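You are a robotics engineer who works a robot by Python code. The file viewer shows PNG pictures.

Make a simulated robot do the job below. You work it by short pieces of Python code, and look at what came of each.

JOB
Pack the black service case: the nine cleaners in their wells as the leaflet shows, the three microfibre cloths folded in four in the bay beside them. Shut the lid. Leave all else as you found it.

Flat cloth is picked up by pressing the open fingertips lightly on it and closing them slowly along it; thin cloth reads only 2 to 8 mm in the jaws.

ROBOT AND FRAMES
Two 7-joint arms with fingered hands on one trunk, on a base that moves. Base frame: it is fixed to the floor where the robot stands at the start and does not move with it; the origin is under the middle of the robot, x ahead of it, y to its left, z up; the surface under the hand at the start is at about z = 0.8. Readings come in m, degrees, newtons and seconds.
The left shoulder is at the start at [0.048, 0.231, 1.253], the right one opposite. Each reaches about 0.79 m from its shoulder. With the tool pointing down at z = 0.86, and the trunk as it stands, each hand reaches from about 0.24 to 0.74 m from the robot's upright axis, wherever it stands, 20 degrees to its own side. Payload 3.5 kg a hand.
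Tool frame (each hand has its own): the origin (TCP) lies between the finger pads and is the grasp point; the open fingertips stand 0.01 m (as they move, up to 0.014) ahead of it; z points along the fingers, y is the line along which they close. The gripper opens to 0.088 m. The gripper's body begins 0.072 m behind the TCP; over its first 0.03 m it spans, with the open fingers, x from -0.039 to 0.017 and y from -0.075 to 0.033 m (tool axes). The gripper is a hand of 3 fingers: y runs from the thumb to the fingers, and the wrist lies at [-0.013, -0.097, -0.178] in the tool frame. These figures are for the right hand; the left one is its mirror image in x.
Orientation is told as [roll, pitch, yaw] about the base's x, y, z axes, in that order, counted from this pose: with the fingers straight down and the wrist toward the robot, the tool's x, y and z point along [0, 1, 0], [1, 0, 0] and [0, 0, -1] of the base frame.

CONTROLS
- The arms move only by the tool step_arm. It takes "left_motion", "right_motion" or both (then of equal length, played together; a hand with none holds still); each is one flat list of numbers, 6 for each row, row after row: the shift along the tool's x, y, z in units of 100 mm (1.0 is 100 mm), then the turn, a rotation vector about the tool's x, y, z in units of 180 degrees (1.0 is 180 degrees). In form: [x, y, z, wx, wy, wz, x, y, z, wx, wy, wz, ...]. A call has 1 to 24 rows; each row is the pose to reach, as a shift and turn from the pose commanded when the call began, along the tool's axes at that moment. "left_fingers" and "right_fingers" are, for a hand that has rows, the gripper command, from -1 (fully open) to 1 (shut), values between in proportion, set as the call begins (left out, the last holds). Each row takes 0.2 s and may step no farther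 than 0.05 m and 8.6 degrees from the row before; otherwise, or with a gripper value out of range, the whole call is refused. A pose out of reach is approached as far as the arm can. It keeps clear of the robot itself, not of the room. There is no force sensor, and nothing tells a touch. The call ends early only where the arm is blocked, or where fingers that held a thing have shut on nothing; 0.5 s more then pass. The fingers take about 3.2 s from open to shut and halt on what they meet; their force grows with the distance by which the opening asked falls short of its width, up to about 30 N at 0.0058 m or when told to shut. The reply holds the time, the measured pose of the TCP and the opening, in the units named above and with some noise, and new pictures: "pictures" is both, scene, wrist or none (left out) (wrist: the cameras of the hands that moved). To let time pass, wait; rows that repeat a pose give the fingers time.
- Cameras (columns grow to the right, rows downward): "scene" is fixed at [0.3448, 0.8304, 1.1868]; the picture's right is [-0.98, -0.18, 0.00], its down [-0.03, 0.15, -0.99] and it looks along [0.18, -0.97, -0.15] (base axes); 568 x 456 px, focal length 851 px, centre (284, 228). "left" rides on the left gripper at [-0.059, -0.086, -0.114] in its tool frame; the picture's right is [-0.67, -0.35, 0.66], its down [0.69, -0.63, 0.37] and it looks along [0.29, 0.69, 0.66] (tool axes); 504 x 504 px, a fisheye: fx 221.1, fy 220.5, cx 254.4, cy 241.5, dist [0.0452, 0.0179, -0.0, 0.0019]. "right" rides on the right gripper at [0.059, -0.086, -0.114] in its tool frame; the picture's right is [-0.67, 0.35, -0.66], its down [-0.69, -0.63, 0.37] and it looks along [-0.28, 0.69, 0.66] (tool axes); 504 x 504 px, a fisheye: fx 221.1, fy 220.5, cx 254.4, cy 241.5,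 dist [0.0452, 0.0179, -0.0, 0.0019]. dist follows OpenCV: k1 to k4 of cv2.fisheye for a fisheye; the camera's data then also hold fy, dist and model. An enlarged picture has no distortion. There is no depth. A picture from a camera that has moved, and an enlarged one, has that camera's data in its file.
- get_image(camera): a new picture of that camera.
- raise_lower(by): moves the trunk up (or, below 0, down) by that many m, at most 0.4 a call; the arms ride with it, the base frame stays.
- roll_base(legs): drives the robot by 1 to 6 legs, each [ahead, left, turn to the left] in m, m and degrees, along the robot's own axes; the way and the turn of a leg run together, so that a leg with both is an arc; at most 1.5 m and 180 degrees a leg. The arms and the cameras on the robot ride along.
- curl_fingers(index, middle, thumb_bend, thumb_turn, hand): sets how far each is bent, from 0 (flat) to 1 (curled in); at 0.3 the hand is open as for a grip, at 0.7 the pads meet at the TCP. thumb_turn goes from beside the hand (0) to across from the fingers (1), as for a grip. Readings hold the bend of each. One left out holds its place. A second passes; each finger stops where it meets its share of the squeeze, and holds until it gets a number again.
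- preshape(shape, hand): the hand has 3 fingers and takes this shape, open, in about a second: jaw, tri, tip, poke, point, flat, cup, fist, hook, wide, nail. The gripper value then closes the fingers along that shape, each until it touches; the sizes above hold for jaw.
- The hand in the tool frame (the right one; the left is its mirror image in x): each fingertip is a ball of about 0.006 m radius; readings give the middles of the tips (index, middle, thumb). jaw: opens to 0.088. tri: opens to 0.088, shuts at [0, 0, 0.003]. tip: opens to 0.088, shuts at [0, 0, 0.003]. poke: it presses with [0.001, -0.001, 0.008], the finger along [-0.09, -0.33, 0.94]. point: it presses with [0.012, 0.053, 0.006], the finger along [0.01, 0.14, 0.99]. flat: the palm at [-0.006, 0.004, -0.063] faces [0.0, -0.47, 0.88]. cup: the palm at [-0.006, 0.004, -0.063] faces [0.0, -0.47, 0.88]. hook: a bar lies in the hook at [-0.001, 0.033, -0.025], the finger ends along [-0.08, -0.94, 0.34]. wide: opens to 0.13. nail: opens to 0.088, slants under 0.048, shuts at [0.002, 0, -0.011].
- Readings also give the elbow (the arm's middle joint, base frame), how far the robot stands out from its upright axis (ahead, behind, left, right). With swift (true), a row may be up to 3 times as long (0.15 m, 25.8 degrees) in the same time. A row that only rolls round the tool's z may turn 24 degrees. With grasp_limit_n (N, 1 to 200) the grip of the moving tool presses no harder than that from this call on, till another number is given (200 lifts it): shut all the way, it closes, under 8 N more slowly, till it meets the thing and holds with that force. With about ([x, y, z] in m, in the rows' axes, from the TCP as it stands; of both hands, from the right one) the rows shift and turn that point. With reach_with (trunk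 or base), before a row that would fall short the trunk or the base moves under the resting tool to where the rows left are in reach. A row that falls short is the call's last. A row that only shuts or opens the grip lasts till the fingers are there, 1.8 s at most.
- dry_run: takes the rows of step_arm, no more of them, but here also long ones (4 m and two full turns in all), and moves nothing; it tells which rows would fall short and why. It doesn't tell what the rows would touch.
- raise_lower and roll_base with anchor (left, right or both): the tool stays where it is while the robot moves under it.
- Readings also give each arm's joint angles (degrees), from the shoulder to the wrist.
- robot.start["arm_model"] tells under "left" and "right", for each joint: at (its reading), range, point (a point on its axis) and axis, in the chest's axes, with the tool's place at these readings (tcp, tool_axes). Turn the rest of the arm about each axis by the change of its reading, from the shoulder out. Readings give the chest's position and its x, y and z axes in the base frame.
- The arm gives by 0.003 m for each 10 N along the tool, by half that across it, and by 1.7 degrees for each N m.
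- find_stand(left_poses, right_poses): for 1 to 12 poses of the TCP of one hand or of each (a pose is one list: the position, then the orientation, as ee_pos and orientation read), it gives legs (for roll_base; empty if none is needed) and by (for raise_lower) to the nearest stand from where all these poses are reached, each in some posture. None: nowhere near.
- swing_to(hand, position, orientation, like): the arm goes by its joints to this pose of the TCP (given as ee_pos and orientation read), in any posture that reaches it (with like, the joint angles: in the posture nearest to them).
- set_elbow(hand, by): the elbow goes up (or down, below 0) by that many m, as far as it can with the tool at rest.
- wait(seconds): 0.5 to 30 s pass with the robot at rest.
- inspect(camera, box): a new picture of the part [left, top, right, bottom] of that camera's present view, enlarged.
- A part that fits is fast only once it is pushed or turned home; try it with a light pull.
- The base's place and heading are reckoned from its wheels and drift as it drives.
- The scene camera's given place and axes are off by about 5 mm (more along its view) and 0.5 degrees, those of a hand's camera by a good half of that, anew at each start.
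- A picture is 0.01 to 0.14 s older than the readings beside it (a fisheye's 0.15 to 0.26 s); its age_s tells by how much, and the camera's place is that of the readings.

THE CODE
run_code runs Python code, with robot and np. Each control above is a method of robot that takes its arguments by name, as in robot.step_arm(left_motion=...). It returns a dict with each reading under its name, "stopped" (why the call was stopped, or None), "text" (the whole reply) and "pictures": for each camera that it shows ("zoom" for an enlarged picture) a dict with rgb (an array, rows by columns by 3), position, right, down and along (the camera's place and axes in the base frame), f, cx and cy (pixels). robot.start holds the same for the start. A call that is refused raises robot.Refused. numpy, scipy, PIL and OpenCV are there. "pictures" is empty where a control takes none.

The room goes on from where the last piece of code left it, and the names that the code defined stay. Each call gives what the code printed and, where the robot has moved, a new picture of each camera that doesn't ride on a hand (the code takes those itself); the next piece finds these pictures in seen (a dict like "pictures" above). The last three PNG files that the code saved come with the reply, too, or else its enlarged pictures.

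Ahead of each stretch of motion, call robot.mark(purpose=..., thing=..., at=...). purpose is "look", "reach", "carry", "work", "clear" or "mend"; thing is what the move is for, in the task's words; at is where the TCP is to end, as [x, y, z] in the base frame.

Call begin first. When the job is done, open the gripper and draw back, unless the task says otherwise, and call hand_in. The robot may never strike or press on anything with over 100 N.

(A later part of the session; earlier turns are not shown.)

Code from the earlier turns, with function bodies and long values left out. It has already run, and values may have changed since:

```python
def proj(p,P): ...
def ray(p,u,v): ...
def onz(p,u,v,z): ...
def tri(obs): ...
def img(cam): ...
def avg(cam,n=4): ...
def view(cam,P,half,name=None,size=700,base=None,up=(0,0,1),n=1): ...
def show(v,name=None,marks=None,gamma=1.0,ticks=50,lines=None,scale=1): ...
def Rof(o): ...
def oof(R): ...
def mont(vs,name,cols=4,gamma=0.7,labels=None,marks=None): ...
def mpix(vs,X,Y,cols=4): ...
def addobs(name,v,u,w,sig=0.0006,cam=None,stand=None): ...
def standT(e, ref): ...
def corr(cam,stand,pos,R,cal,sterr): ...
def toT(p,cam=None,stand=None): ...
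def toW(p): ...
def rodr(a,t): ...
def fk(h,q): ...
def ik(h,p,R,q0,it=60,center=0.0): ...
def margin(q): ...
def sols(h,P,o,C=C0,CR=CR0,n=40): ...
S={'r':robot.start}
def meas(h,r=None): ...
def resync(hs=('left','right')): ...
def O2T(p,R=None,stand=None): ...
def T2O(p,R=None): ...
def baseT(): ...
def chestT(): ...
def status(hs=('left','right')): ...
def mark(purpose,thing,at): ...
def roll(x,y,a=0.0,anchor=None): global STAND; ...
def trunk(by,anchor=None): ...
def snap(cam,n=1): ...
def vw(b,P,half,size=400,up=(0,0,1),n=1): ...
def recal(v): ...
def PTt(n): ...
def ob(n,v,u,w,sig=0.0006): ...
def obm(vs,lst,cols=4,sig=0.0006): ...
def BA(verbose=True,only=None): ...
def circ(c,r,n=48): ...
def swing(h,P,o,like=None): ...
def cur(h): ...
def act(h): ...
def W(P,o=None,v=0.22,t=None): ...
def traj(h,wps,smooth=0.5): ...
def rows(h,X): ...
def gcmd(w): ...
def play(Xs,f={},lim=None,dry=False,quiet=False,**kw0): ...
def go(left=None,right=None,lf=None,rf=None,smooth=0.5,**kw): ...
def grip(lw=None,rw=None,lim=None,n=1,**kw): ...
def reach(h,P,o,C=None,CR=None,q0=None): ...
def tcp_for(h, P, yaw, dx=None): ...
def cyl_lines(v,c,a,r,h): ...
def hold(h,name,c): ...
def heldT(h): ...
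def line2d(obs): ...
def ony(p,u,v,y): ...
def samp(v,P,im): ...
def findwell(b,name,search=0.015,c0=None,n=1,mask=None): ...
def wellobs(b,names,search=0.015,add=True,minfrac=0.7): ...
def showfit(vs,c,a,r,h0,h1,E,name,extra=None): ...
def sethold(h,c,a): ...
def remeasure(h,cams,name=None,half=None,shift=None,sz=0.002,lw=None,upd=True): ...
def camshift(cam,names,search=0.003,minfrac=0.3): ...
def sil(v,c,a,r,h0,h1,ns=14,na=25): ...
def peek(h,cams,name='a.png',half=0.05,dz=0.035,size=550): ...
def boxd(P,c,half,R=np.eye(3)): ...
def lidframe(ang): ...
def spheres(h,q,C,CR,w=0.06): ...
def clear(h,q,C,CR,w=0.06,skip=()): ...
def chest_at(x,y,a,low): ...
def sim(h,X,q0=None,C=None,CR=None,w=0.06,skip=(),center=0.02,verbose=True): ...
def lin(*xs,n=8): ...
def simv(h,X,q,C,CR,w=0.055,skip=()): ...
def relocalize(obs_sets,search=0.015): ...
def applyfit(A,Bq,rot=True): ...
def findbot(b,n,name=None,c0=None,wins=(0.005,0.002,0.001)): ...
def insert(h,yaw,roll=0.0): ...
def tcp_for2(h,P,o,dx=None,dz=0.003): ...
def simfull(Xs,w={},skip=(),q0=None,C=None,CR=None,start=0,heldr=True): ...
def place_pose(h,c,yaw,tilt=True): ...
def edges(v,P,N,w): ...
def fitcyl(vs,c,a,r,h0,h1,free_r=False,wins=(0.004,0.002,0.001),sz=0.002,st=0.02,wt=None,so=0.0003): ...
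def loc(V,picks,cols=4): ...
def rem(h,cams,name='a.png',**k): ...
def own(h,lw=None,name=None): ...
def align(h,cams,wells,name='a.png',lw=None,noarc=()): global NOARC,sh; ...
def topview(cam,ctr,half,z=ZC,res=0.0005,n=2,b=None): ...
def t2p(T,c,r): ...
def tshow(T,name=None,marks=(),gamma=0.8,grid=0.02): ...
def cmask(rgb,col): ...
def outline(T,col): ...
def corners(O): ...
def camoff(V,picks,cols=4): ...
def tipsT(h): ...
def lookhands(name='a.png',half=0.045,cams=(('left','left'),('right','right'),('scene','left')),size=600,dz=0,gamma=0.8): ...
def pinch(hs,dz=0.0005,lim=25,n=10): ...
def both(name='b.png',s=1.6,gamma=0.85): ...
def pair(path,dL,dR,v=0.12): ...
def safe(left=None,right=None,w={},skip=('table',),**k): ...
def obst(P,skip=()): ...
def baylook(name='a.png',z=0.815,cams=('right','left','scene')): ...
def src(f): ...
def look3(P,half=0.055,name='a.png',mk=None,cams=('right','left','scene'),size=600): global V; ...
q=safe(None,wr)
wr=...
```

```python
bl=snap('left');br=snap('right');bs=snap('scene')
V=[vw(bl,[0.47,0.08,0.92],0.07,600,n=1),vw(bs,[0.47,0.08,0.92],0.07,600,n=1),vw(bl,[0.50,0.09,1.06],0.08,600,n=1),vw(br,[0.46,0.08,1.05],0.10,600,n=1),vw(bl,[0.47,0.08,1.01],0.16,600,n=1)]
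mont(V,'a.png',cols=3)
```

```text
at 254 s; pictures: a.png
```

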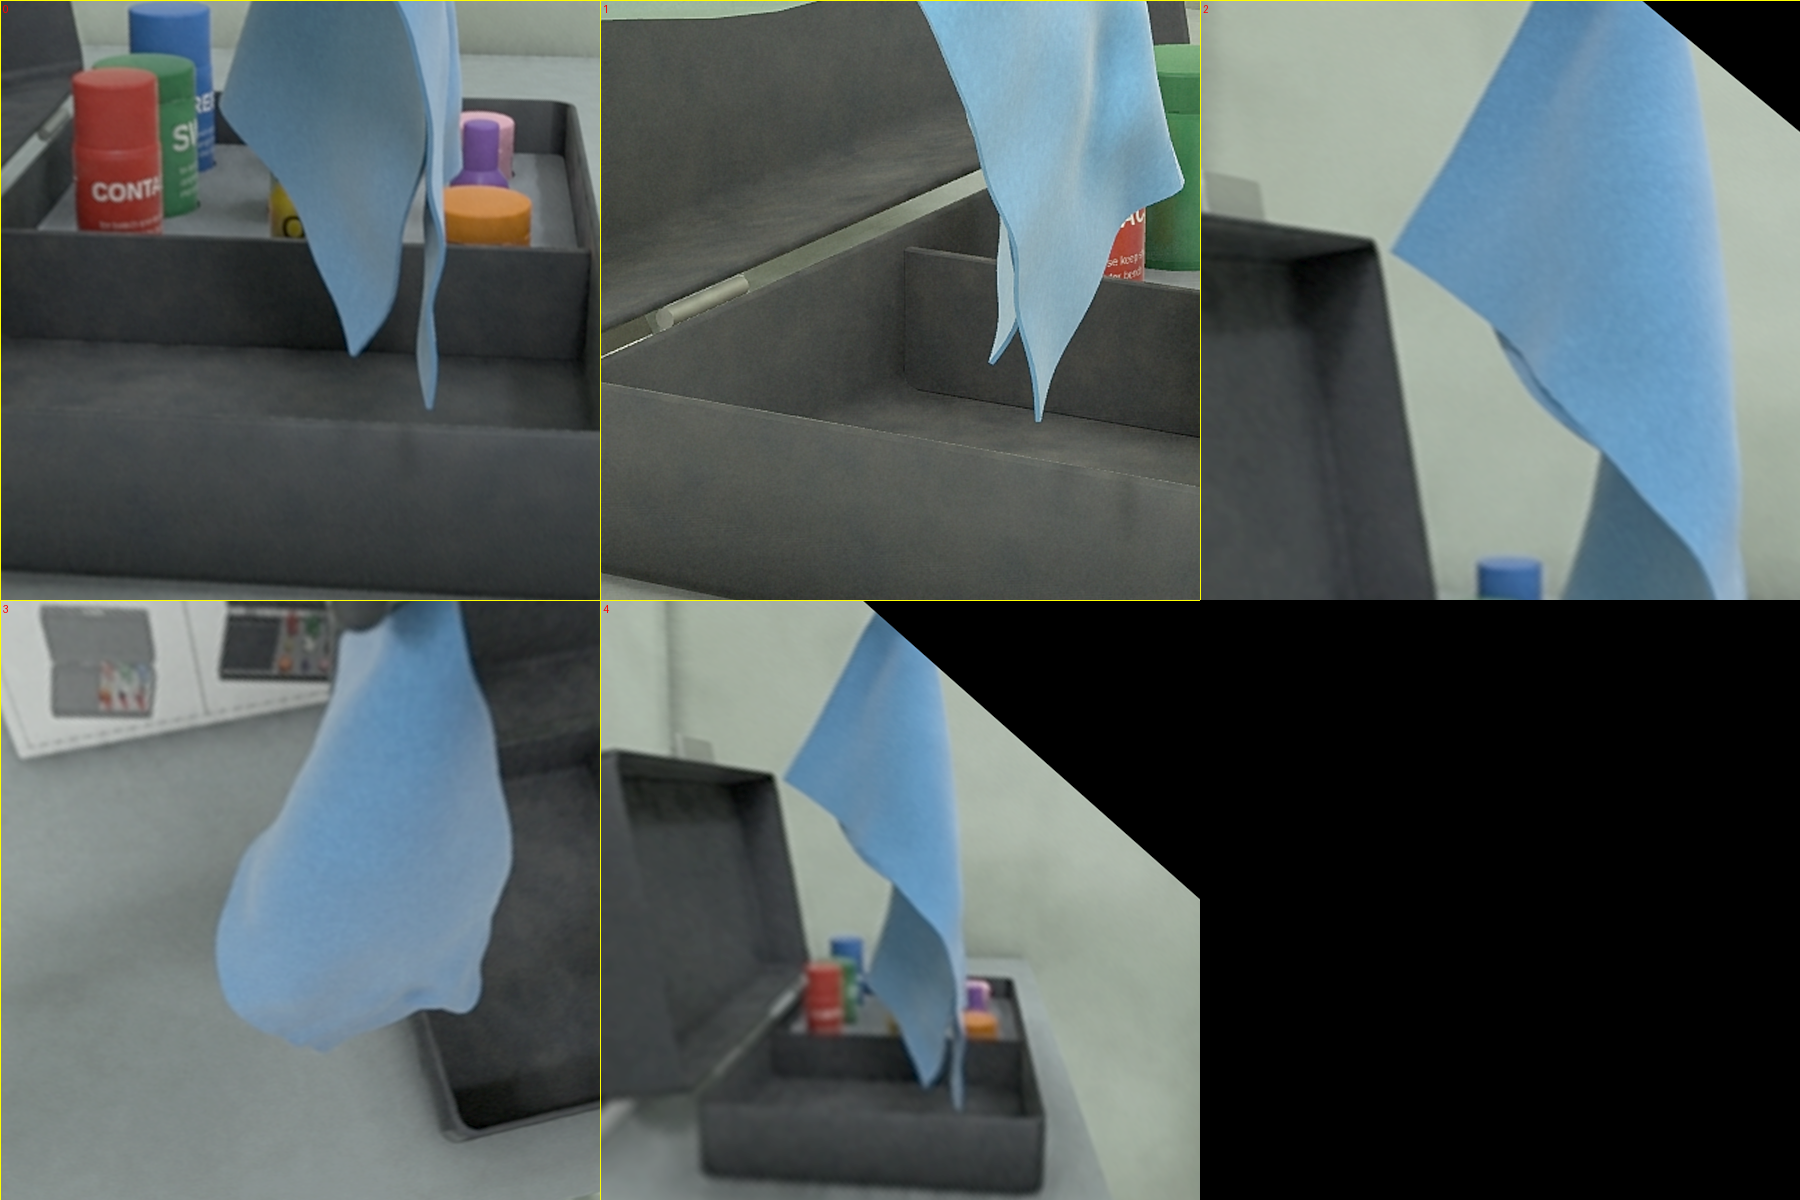

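```python
def tr(*pts,cols=3):
    X,r=tri([mpix(V,x,y,cols) for x,y in pts]);return X,r
Co,r1=tr((430,408),(1038,421));Ci,r2=tr((354,356),(993,363));print(Co.round(3),r1,Ci.round(3),r2)
for cand in ((222,105),(461,160)):
    F,r3=tr(cand,(1183,188));print(cand,F.round(3),r3,np.linalg.norm(F-Co).round(3),np.linalg.norm(F-Ci).round(3))
P=act('right')[:3];print(np.linalg.norm(P-Co),np.linalg.norm(P-Ci))
v,u,w=mpix(V,1393,250,3);d=ray(v,u,w)
for t in np.arange(0.3,0.55,0.02): X=v['position']+t*d;print(X.round(3),np.linalg.norm(X-P).round(3))
```

```text
[0.439 0.07  0.891] [0.0015, 0.0015] [0.459 0.057 0.899] [0.0016, 0.0016]
(222, 105) [ 0.524 -0.178  0.892] [0.0092, 0.0092] 0.263 0.244
(461, 160) [0.434 0.005 0.935] [0.0005, 0.0005] 0.078 0.067
0.28549313331906107 0.27641559207833777
[0.508 0.171 1.071] 0.156
[0.513 0.152 1.072] 0.144
[0.518 0.133 1.072] 0.134
[0.523 0.113 1.073] 0.126
[0.528 0.094 1.073] 0.121
[0.533 0.075 1.074] 0.12
[0.538 0.055 1.075] 0.121
[0.543 0.036 1.075] 0.126
[0.549 0.017 1.076] 0.134
[ 0.554 -0.003  1.076] 0.144
[ 0.559 -0.022  1.077] 0.156
[ 0.564 -0.041  1.078] 0.17
[ 0.569 -0.061  1.078] 0.185
at 254 s; pictures: none, as the robot has not moved
```

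```python
wr=[W((0.56,0.20,1.15),(0,-15,32),v=0.16),W((0.645,0.25,1.115),(0,-20,42),v=0.14),W((0.64,0.247,1.09),(0,-20,42),v=0.1),W((0.585,0.218,1.04),(0,-15,42),v=0.13),W((0.42,0.13,0.865),(0,0,42),v=0.13),W((0.385,0.112,0.828),(0,0,42),v=0.1),W((0.372,0.105,0.819),(0,0,42),v=0.08),W(None,t=0.3)]
wl=[W((0.49,0.49,0.96),-60,v=0.14)]
safe(wl,wr)
```

```text
31 rows err 0.0002 margin 19 [(0.065, 'r', 'case', 'flange', 28), (0.066, 'r', 'orange', 'elbow', 20), (0.097, 'r', 'purple', 'elbow', 18), (0.113, 'r', 'yellow', 'elbow', 14), (0.145, 'r', 'pink', 'elbow', 19)] {'left': [53.0, 83.0, -50.0, 99.0, 128.0, -63.0, -23.0], 'right': [29.0, 40.0, -48.0, 125.0, 52.0, -82.0, 51.0]}
at 254 s; pictures: none, as the robot has not moved
```

```python
mark('mend','blue microfibre cloth',(0.372,0.105,0.819))
go(wl,wr,even=True)
both('b.png')
look3([0.50,0.17,0.82],half=0.19,cams=('right','left','scene'))
```

```text
t 261.0 stopped None base [ 0.001  0.176 -0.126] trunk [-0.249, 0.206] out [0.53, 0.26, 0.58, 0.48]
  left [0.4902 0.4915 0.9595] [  0.1  -0.2 -60.1] err mm [ 0.2  1.5 -0.5] w 0.0371 q [52.2, 82.8, -48.8, 98.8, 128.7, -62.8, -23.7] elb [0.19 0.69 1.17]
  right [0.3725 0.1066 0.8191] [ 0.1  0.  42. ] err mm [0.5 1.6 0.1] w 0.0 q [30.9, 40.9, -50.2, 125.1, 51.3, -81.8, 52.7] elb [ 0.19 -0.23  0.96]
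at 261 s; pictures: scene, b.png, a.png
```

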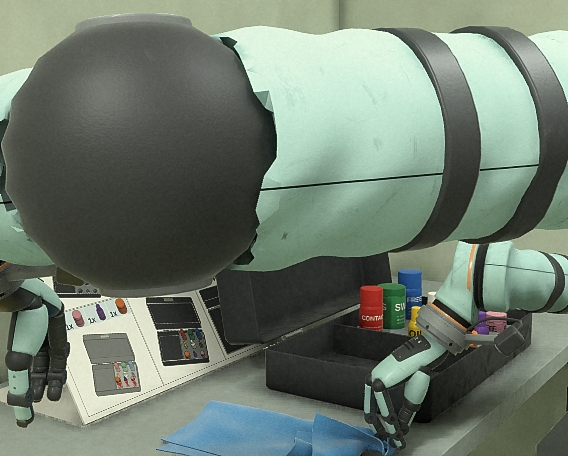

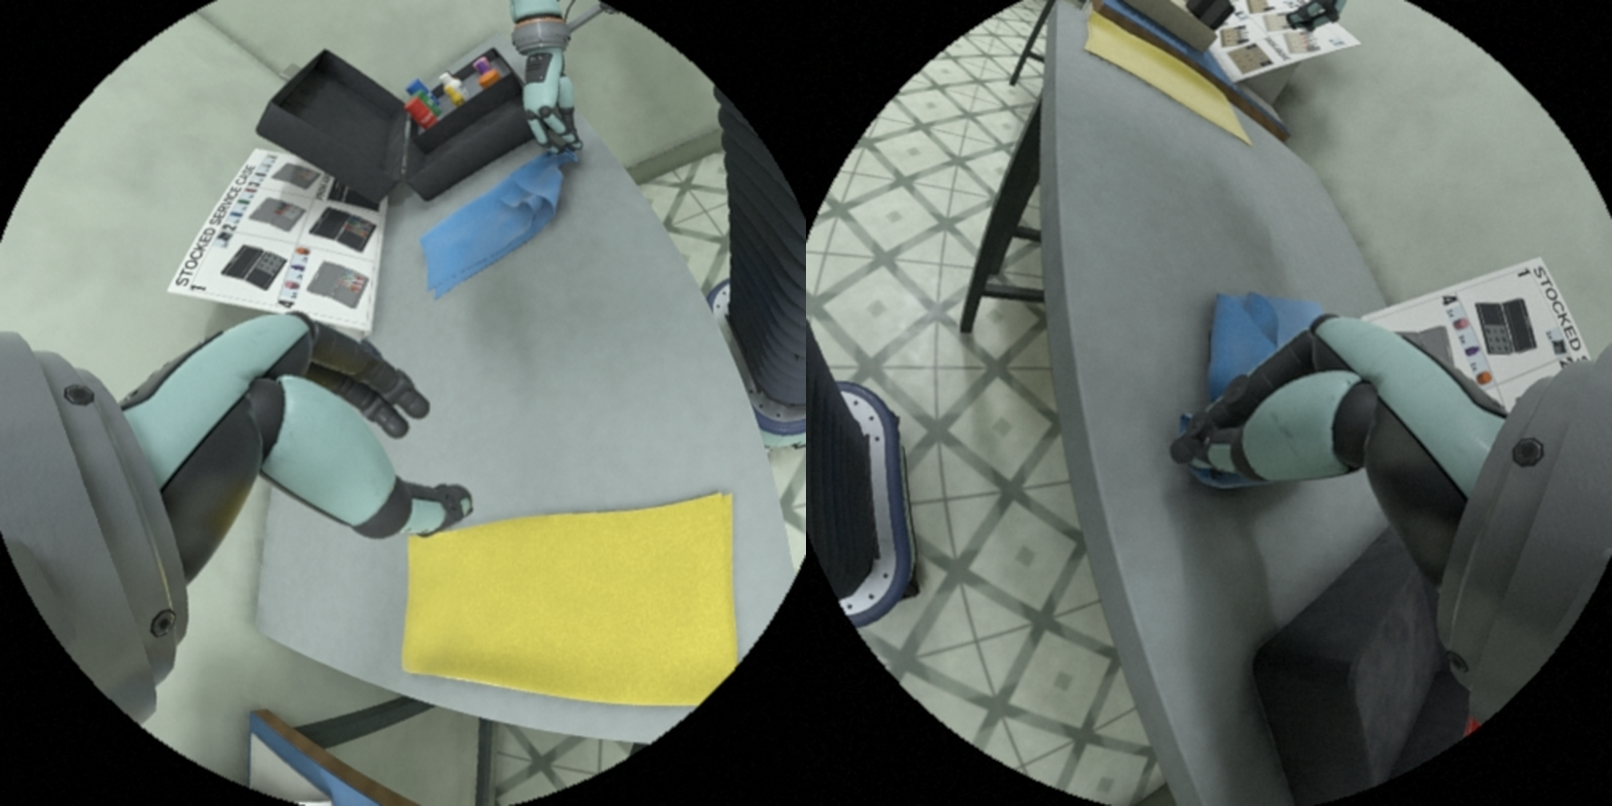

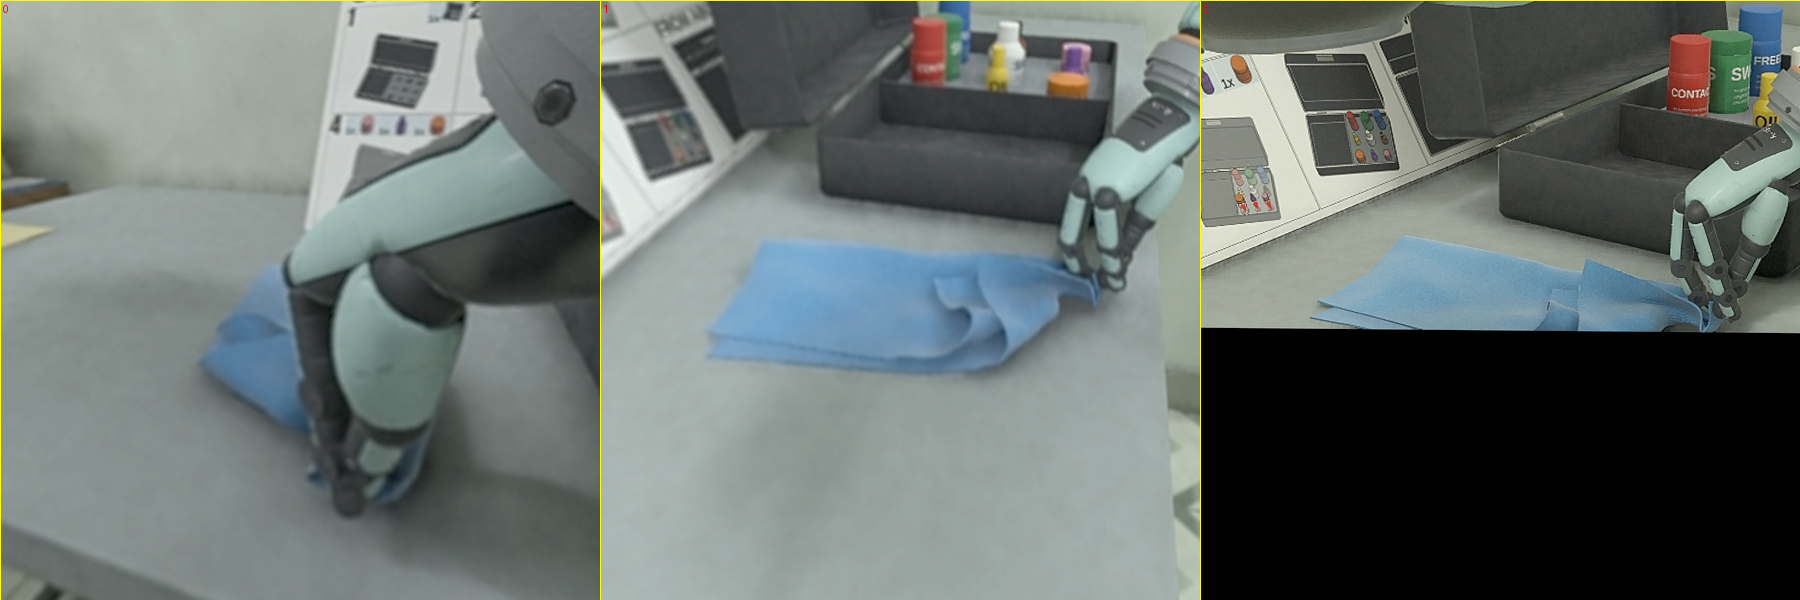

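```python
T=topview('left',(0.50,0.17),0.16,z=0.809,res=0.0004,n=3)
bl=snap('left');bs=snap('scene');br=snap('right')
V=[vw(bl,[0.44,0.16,0.825],0.08,800,n=3),vw(bs,[0.44,0.16,0.825],0.08,800,n=3)]
mont(V,'a.png',cols=2);tshow(T,'b.png')
```

```text
at 261 s; pictures: a.png, b.png
```

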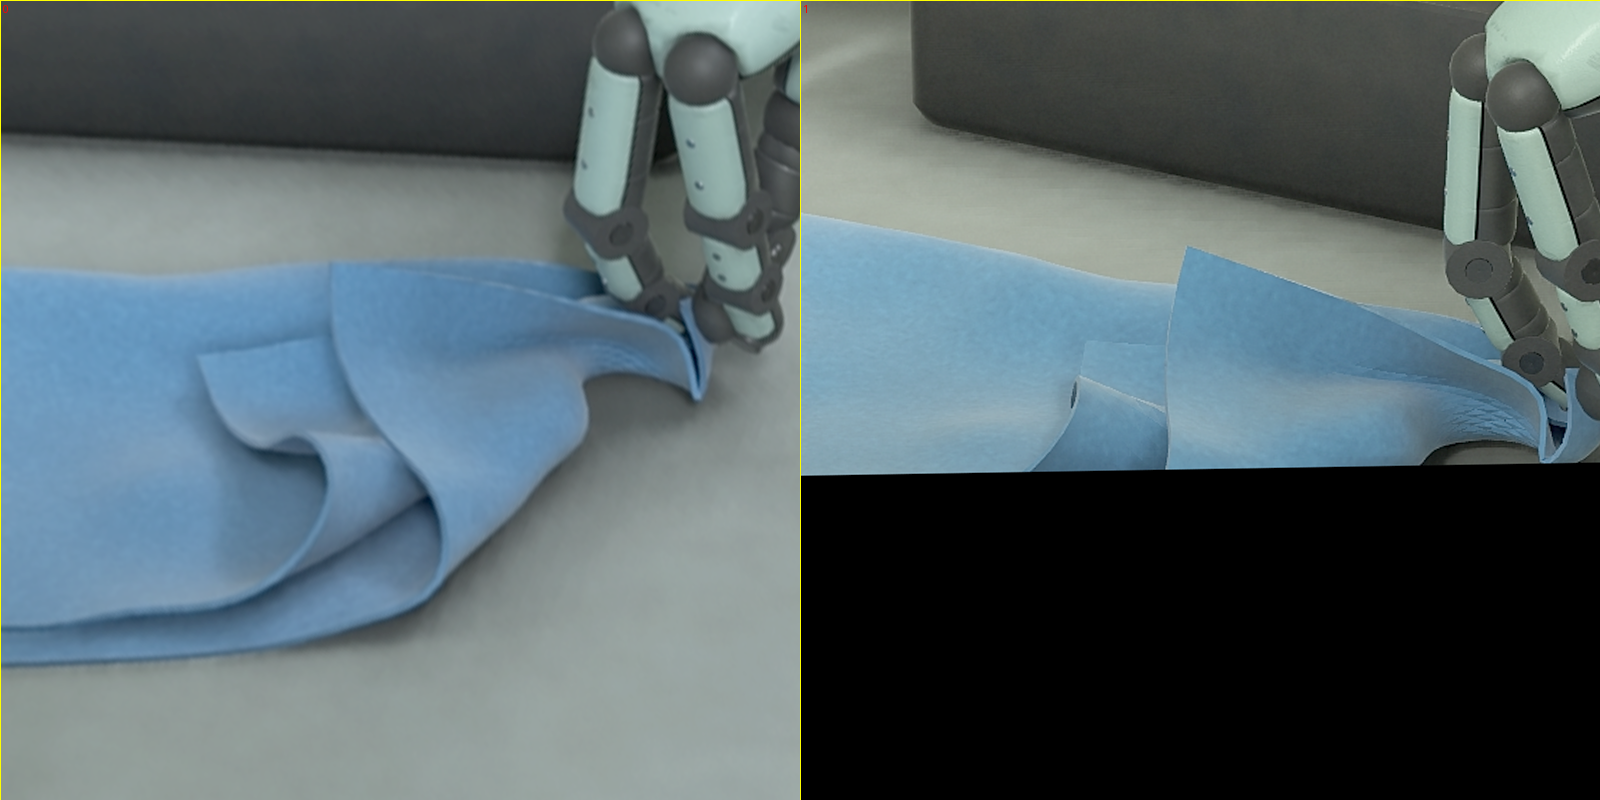

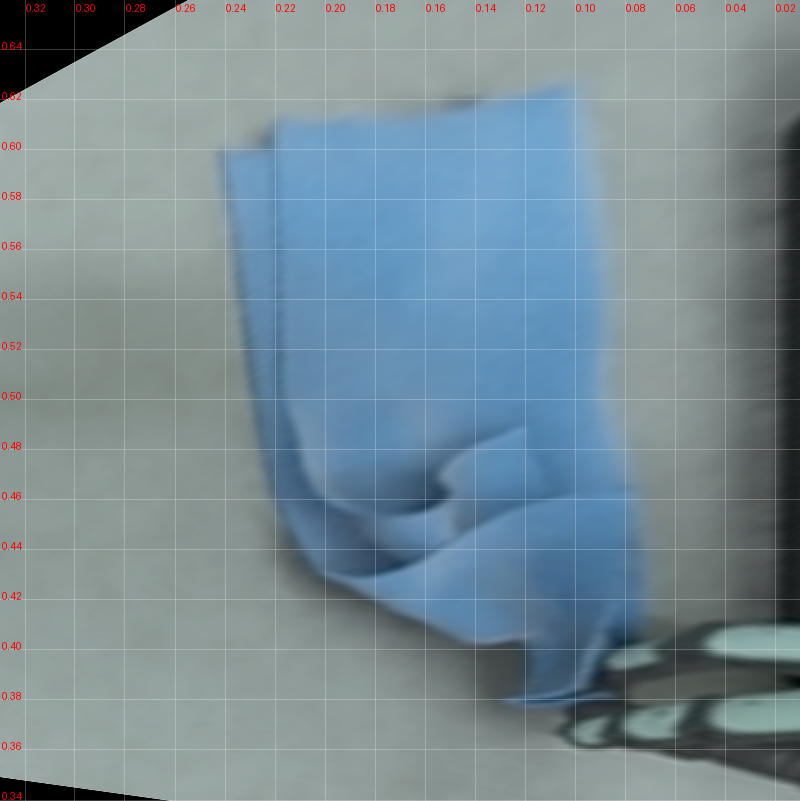

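```python
print(tr((331,262),(1187,247),cols=2),tr((199,355),(1084,342),cols=2))
mark('mend','blue microfibre cloth',(0.40,0.06,0.95))
go(None,[W((0.370,0.104,0.823),(0,0,42),t=1.2)],rf=0.036,smooth=0.2,quiet=True)
wr=[W((0.366,0.10,0.87),(0,0,42),v=0.09),W((0.41,0.06,0.96),(0,0,25),v=0.18),W(None,t=0.3)]
safe(None,wr);go(None,wr)
look3([0.47,0.17,0.82],half=0.14,cams=('right','left','scene'))
```

```text
(array([0.4556, 0.1408, 0.8467]), [0.0017, 0.0017]) (array([0.4855, 0.133 , 0.8173]), [0.0012, 0.0012])
10 rows err 0.0 margin 10 [(0.067, 'r', 'case', 'thumb', 0), (0.098, 'r', 'purple', 'elbow', 6), (0.099, 'r', 'orange', 'elbow', 5), (0.117, 'r', 'pink', 'elbow', 7), (0.164, 'r', 'white', 'elbow', 7)] {'right': [46.0, 50.0, -38.0, 134.0, 78.0, -107.0, 82.0]}
t 265.6 stopped None base [ 0.001  0.176 -0.126] trunk [-0.249, 0.206] out [0.53, 0.26, 0.58, 0.5]
  right [0.4106 0.0612 0.9597] [-0.1  0.1 25. ] err mm [ 0.6  1.2 -0.3] w 0.0359 q [47.5, 50.1, -39.1, 134.5, 78.3, -107.4, 83.5] elb [ 0.25 -0.25  1.04]
at 266 s; pictures: scene, a.png
```

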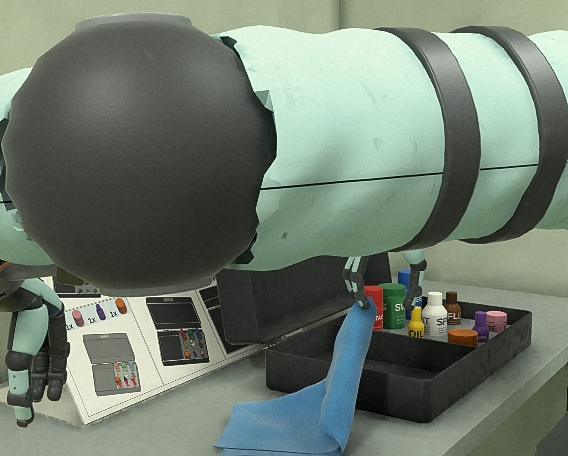

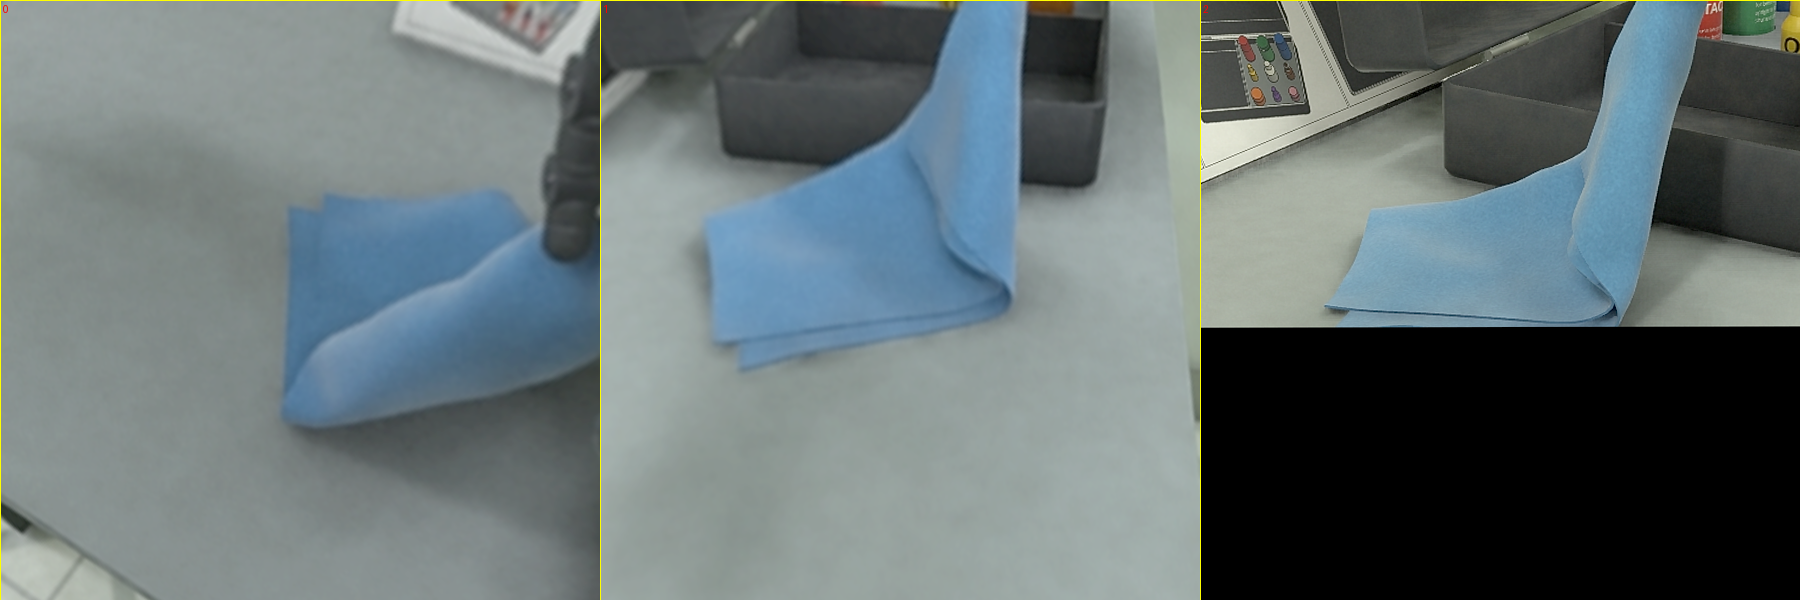

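```python
tp=tipsT('right');print(tp.round(4),S['r']['right_fingertips']);print({k:v for k,v in S['r'].items() if 'bend' in k or 'finger' in k})
look3(tp[:2].mean(0),half=0.04)
both('b.png')
```

```text
[[0.4307 0.0759 0.9556]
 [0.4363 0.0632 0.9559]
 [0.3879 0.0505 0.9577]] [[0.0049, 0.0244, 0.004], [-0.009, 0.0241, 0.0038], [-0.0001, -0.0251, 0.002]]
{'left_bend': [0.54, 0.53, 0.52, 1.0], 'left_fingertips': [[-0.0056, 0.0247, 0.0036], [0.0084, 0.024, 0.0032], [0.0001, -0.0244, 0.0028]], 'right_bend': [0.54, 0.54, 0.53, 1.0], 'right_fingertips': [[0.0049, 0.0244, 0.004], [-0.009, 0.0241, 0.0038], [-0.0001, -0.0251, 0.002]]}
at 266 s; pictures: a.png, b.png
```

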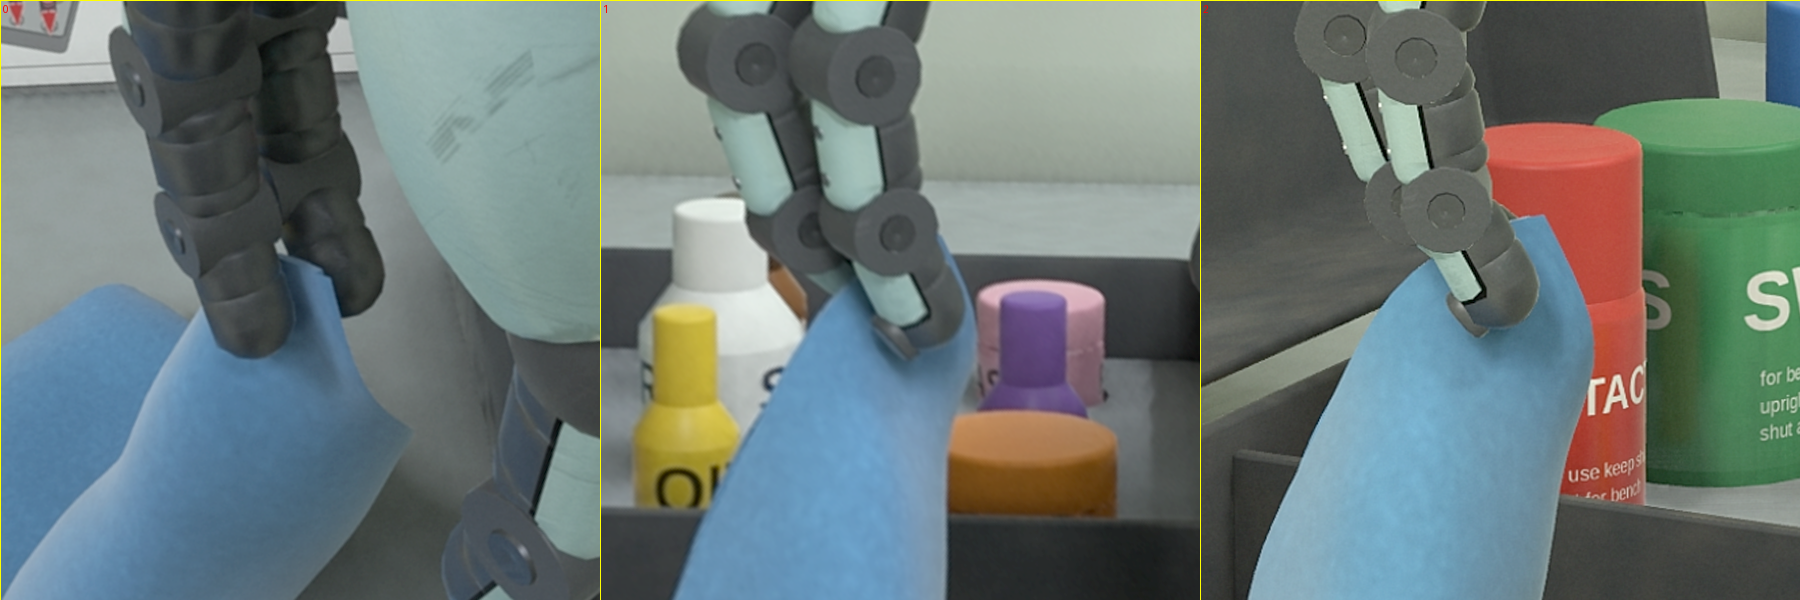

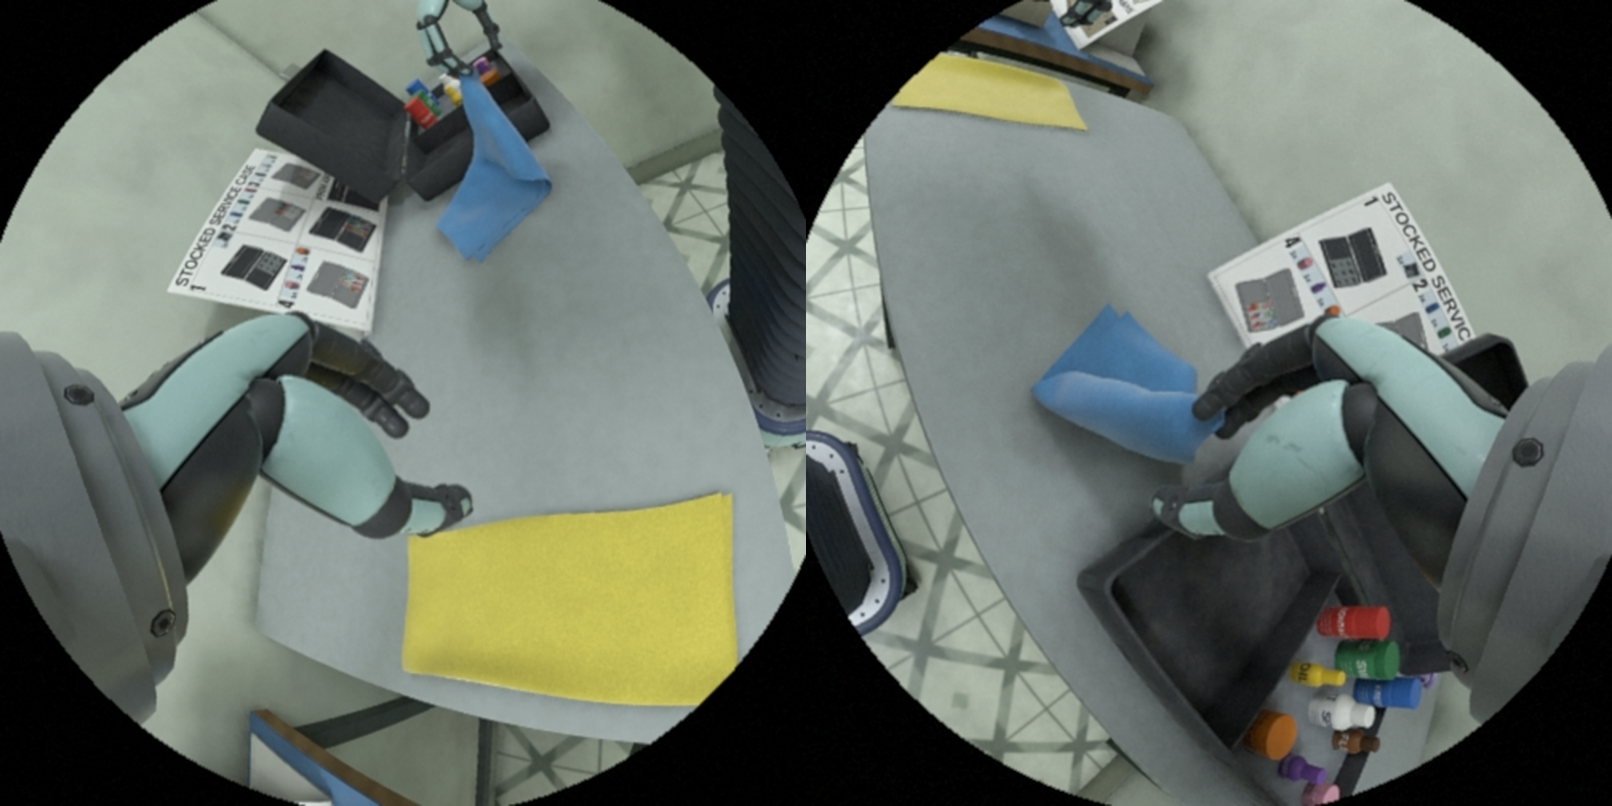

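```python
wr=[W((0.46,0.11,1.03),(0,-5,35),v=0.12),W((0.53,0.17,1.14),(0,-20,65),v=0.14),W(None,t=0.6)]
q=safe(None,wr)
for o in ([-90,0,0],[-70,0,0],[-60,0,0],[-70,0,-20],[-45,0,0]):
    print(o,Rof(o)[:,2].round(2),Rof(o)[:,1].round(2));sim('left',lin(cur('left'),[0.52,0.34,1.05,*o],[0.52,0.235,1.05,*o]),skip=('table',))
```

```text
15 rows err 0.0001 margin 10 [(0.095, 'r', 'purple', 'elbow', 0), (0.105, 'r', 'case', 'thumb', 0), (0.11, 'r', 'orange', 'elbow', 0), (0.114, 'r', 'pink', 'elbow', 0), (0.114, 'r', 'yellow', 'elbow', 5)] {'right': [69.0, 33.0, -23.0, 96.0, 101.0, -89.0, 21.0]}
[-90, 0, 0] [ 0. -1. -0.] [1. 0. 0.]
left q [ 45.  56. -49. 109. 156.   2.  -2.] err 0.0002 margin 0 elbow [0.24 0.63 1.05] [(0.233, 'leaflet', 'fing', [0.52, 0.24, 1.05]), (0.235, 'lid', 'fing', [0.52, 0.24, 1.05]), (0.285, 'case', 'fing', [0.52, 0.24, 1.05])]
[-70, 0, 0] [ 0.   -0.94 -0.34] [1. 0. 0.]
left q [ 91.  69. -99. 114. 135.  17.  27.] err 0.0001 margin 22 elbow [0.28 0.62 1.22] [(0.235, 'lid', 'fing', [0.52, 0.24, 1.05]), (0.239, 'leaflet', 'fing', [0.52, 0.24, 1.05]), (0.285, 'case', 'fing', [0.52, 0.24, 1.05])]
[-60, 0, 0] [ 0.   -0.87 -0.5 ] [1. 0. 0.]
left q [ 66.  65. -62. 115.  58. -29. 113.] err 0.0002 margin 29 elbow [0.27 0.64 1.14] [(0.235, 'lid', 'fing', [0.52, 0.24, 1.05]), (0.241, 'leaflet', 'fing', [0.52, 0.24, 1.05]), (0.285, 'case', 'fing', [0.52, 0.24, 1.05])]
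[-70, 0, -20] [-0.32 -0.88 -0.34] [ 0.94 -0.34  0.  ]
left q [ 64.  61. -60.  97. 147. -30.  21.] err 0.0 margin 3 elbow [0.28 0.62 1.12] [(0.224, 'lid', 'fing', [0.52, 0.24, 1.05]), (0.23, 'leaflet', 'fing', [0.52, 0.24, 1.05]), (0.276, 'case', 'fing', [0.52, 0.24, 1.05])]
[-45, 0, 0] [ 0.   -0.71 -0.71] [1. 0. 0.]
left q [ 74.  64. -63. 115.  69. -48. 110.] err 0.0001 margin 28 elbow [0.29 0.62 1.17] [(0.235, 'lid', 'fing', [0.52, 0.24, 1.05]), (0.242, 'leaflet', 'fing', [0.52, 0.25, 1.05]), (0.285, 'case', 'fing', [0.52, 0.24, 1.05])]
at 266 s; pictures: none, as the robot has not moved
```

```python
mark('mend','blue microfibre cloth',(0.53,0.17,1.14))
go(None,[W((0.43,0.075,0.962),(0,0,25),t=1.4)],rf=0,lim=25,smooth=0.3,quiet=True)
wr=[W((0.47,0.11,1.03),(0,-5,35),v=0.12),W((0.53,0.17,1.14),(0,-20,65),v=0.14),W(None,t=1.0)]
go(None,wr)
look3([0.53,0.18,1.0],half=0.19,cams=('right','left','scene'))
both('b.png')
```

```text
t 271.1 stopped None base [ 0.001  0.176 -0.126] trunk [-0.249, 0.206] out [0.56, 0.26, 0.58, 0.4]
  right [0.5304 0.1722 1.1392] [ -0.1 -19.6  64.8] err mm [ 0.4  2.2 -0.8] w 0.0 q [70.0, 32.3, -23.3, 96.8, 100.2, -89.3, 21.9] elb [ 0.34 -0.15  1.1 ]
at 271 s; pictures: scene, a.png, b.png
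```

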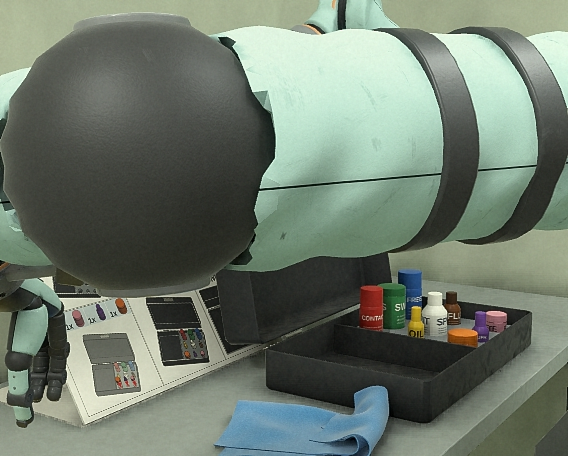

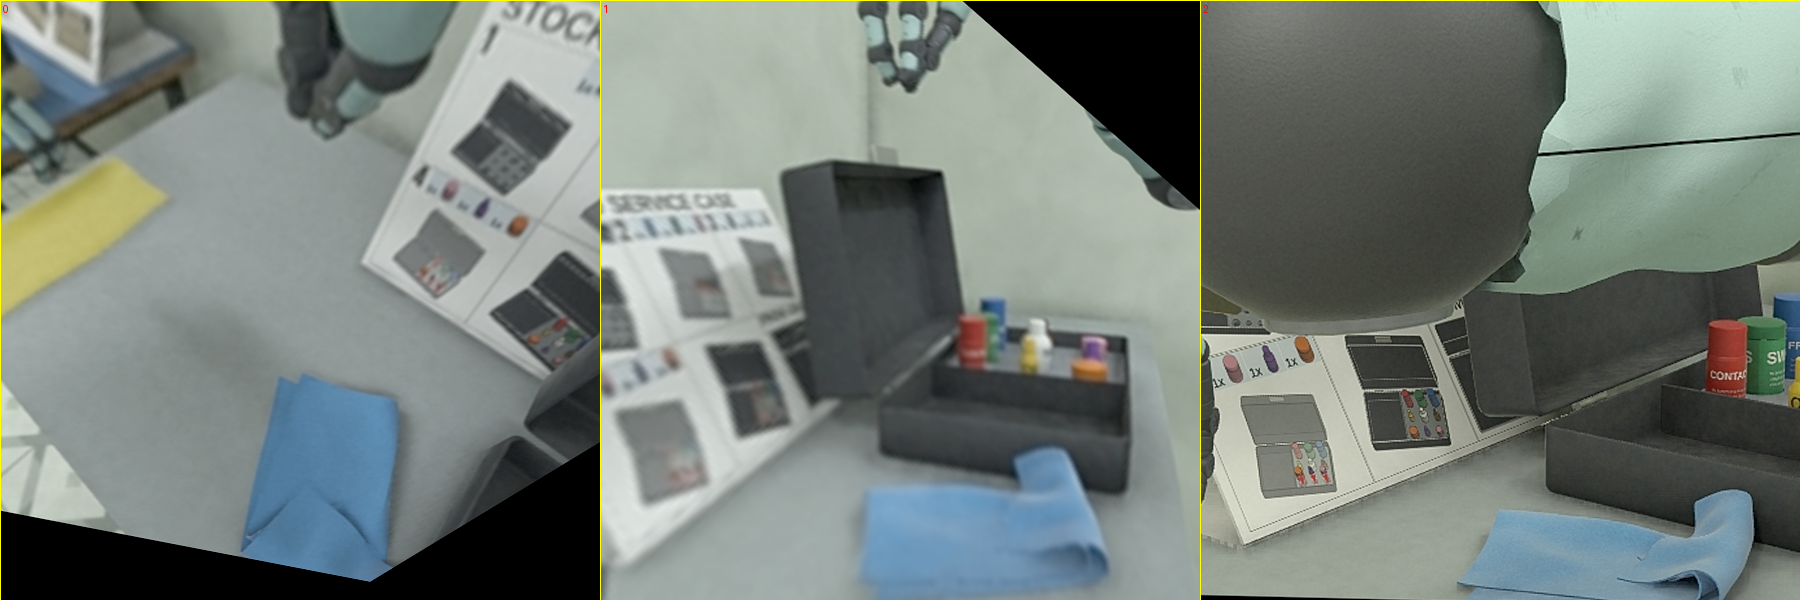

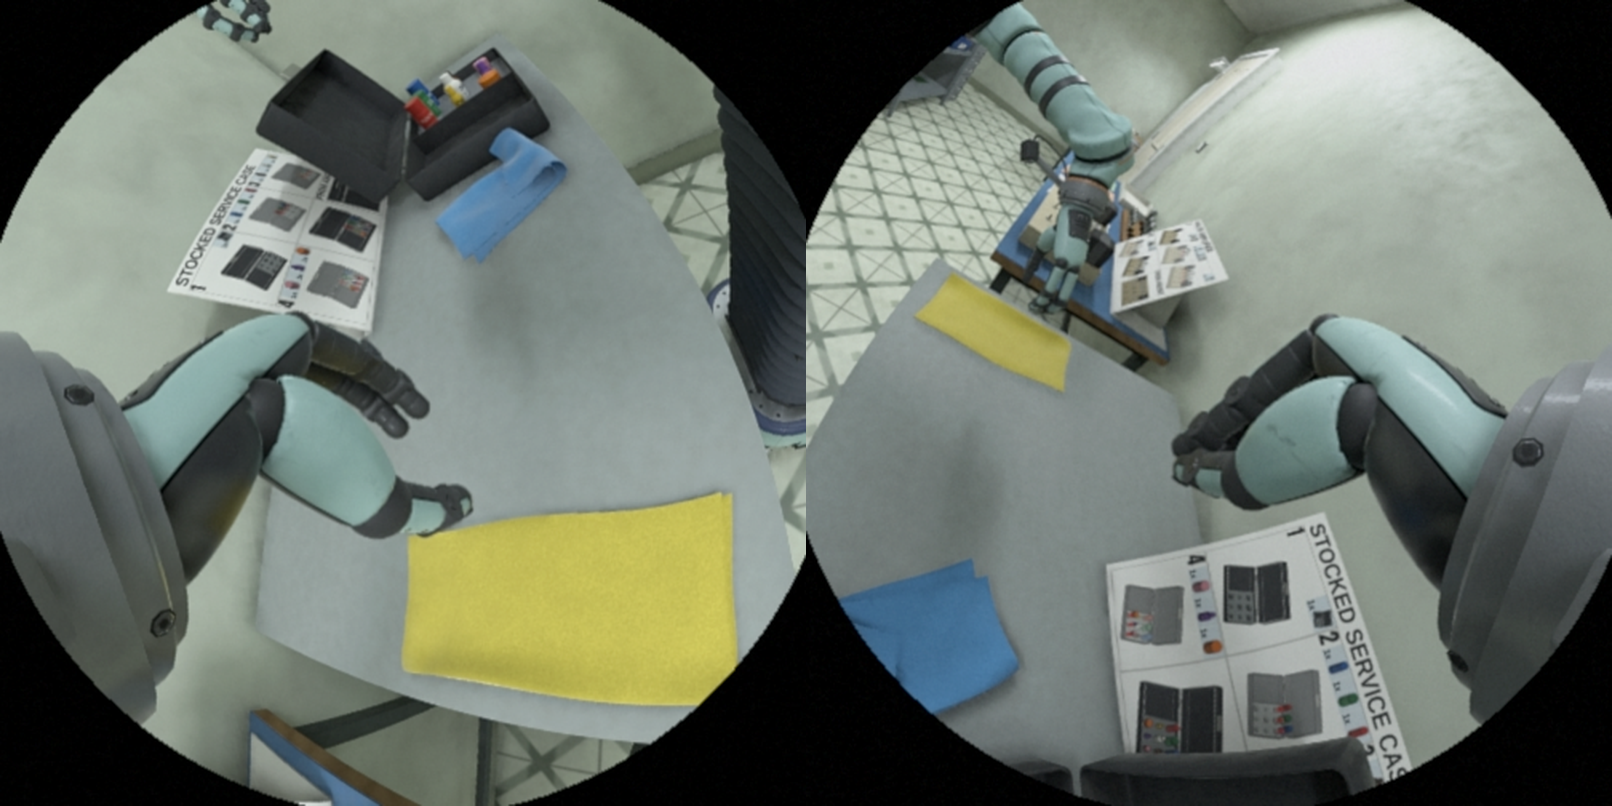

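```python
T=topview('left',(0.48,0.15),0.15,z=0.809,res=0.0004,n=3)
bl=snap('left');bs=snap('scene');br=snap('right')
V=[vw(bl,[0.45,0.13,0.83],0.10,800,n=3),vw(bs,[0.45,0.13,0.83],0.10,800,n=3),vw(br,[0.47,0.15,0.82],0.11,800,n=3)]
mont(V,'a.png',cols=3);tshow(T,'b.png')
```

```text
at 271 s; pictures: b.png
```

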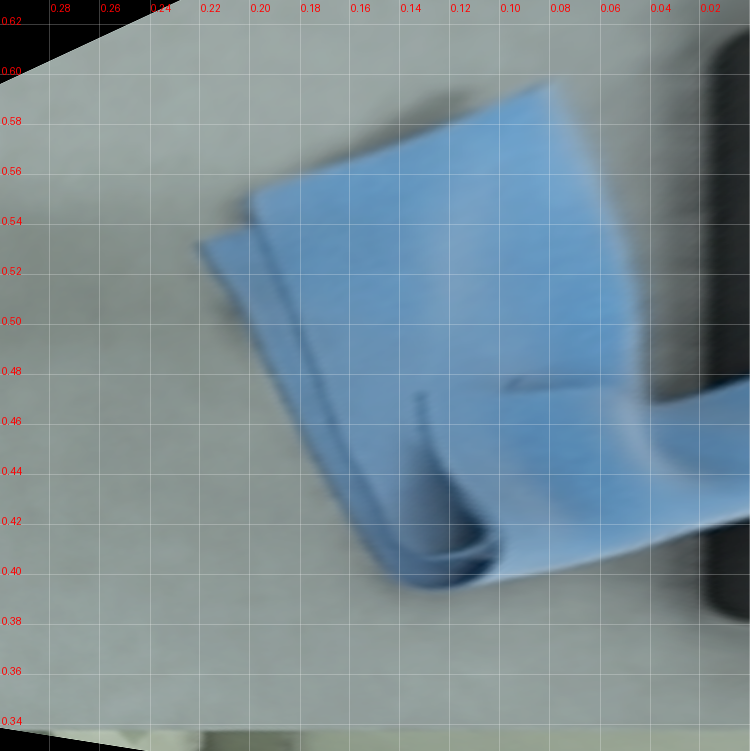

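```python
V=[vw(bl,[0.45,0.10,0.83],0.10,600,n=3),vw(bs,[0.45,0.10,0.83],0.10,600,n=3),vw(br,[0.47,0.15,0.82],0.11,600,n=3)]
mont(V,'a.png',cols=3)
```

```text
at 271 s; pictures: a.png
```

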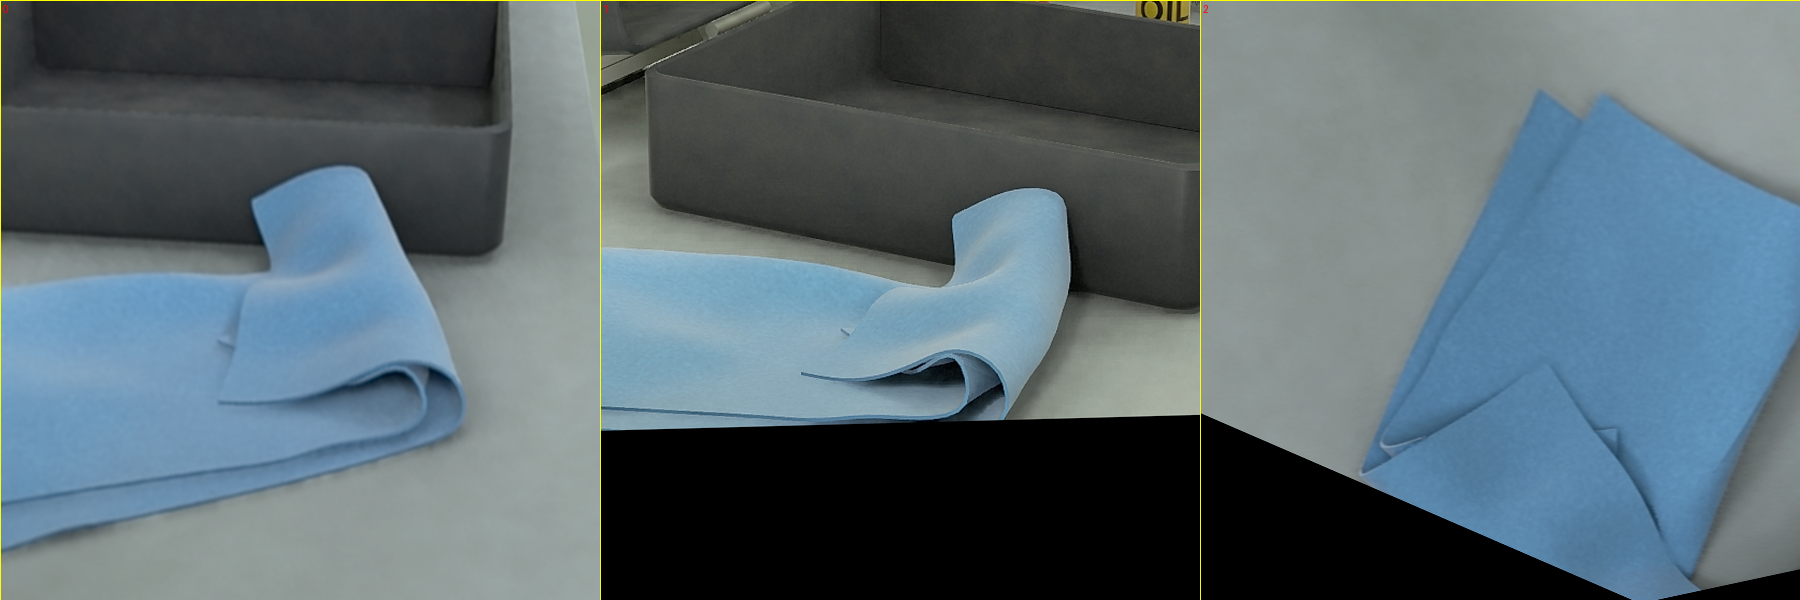

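```python
print(onz(*mpix(V,1540,90,3),0.806),onz(*mpix(V,1603,94,3),0.81),onz(*mpix(V,1440,300,3),0.806))
mark('mend','blue microfibre cloth',(0.513,0.20,0.809))
wr=[W((0.515,0.195,0.90),(0,0,32)),W((0.513,0.20,0.85),29,v=0.14),W((0.513,0.20,0.828),29,v=0.08),W(None,t=0.4)]
safe(None,wr);go(None,wr,rf=0.036)
T=topview('right',(0.52,0.19),0.07,z=0.8045,res=0.0002,n=3);tp=tipsT('right');tshow(T,'b.png',marks=list(tp))
look3([0.52,0.20,0.815],half=0.055,mk=np.vstack([tp,tp-[0,0,0.019]]))
```

```text
[0.5327 0.2111 0.806 ] [0.5507 0.1945 0.81  ] [0.4528 0.1652 0.806 ]
13 rows err 0.0001 margin 41 [(0.075, 'r', 'orange', 'elbow', 6), (0.081, 'r', 'case', 'elbow', 9), (0.094, 'r', 'purple', 'elbow', 3), (0.105, 'r', 'yellow', 'elbow', 2), (0.122, 'r', 'white', 'elbow', 0)] {'right': [50.0, 19.0, -49.0, 89.0, 49.0, -82.0, 58.0]}
t 273.9 stopped None base [ 0.001  0.176 -0.126] trunk [-0.249, 0.206] out [0.57, 0.26, 0.58, 0.34]
  right [0.5132 0.2016 0.8269] [-0.1  0.1 29.2] err mm [ 0.2  1.6 -1.1] w 0.0355 q [49.9, 17.8, -48.5, 89.3, 48.5, -83.0, 57.4] elb [ 0.28 -0.1   0.97]
at 274 s; pictures: scene, b.png, a.png
```

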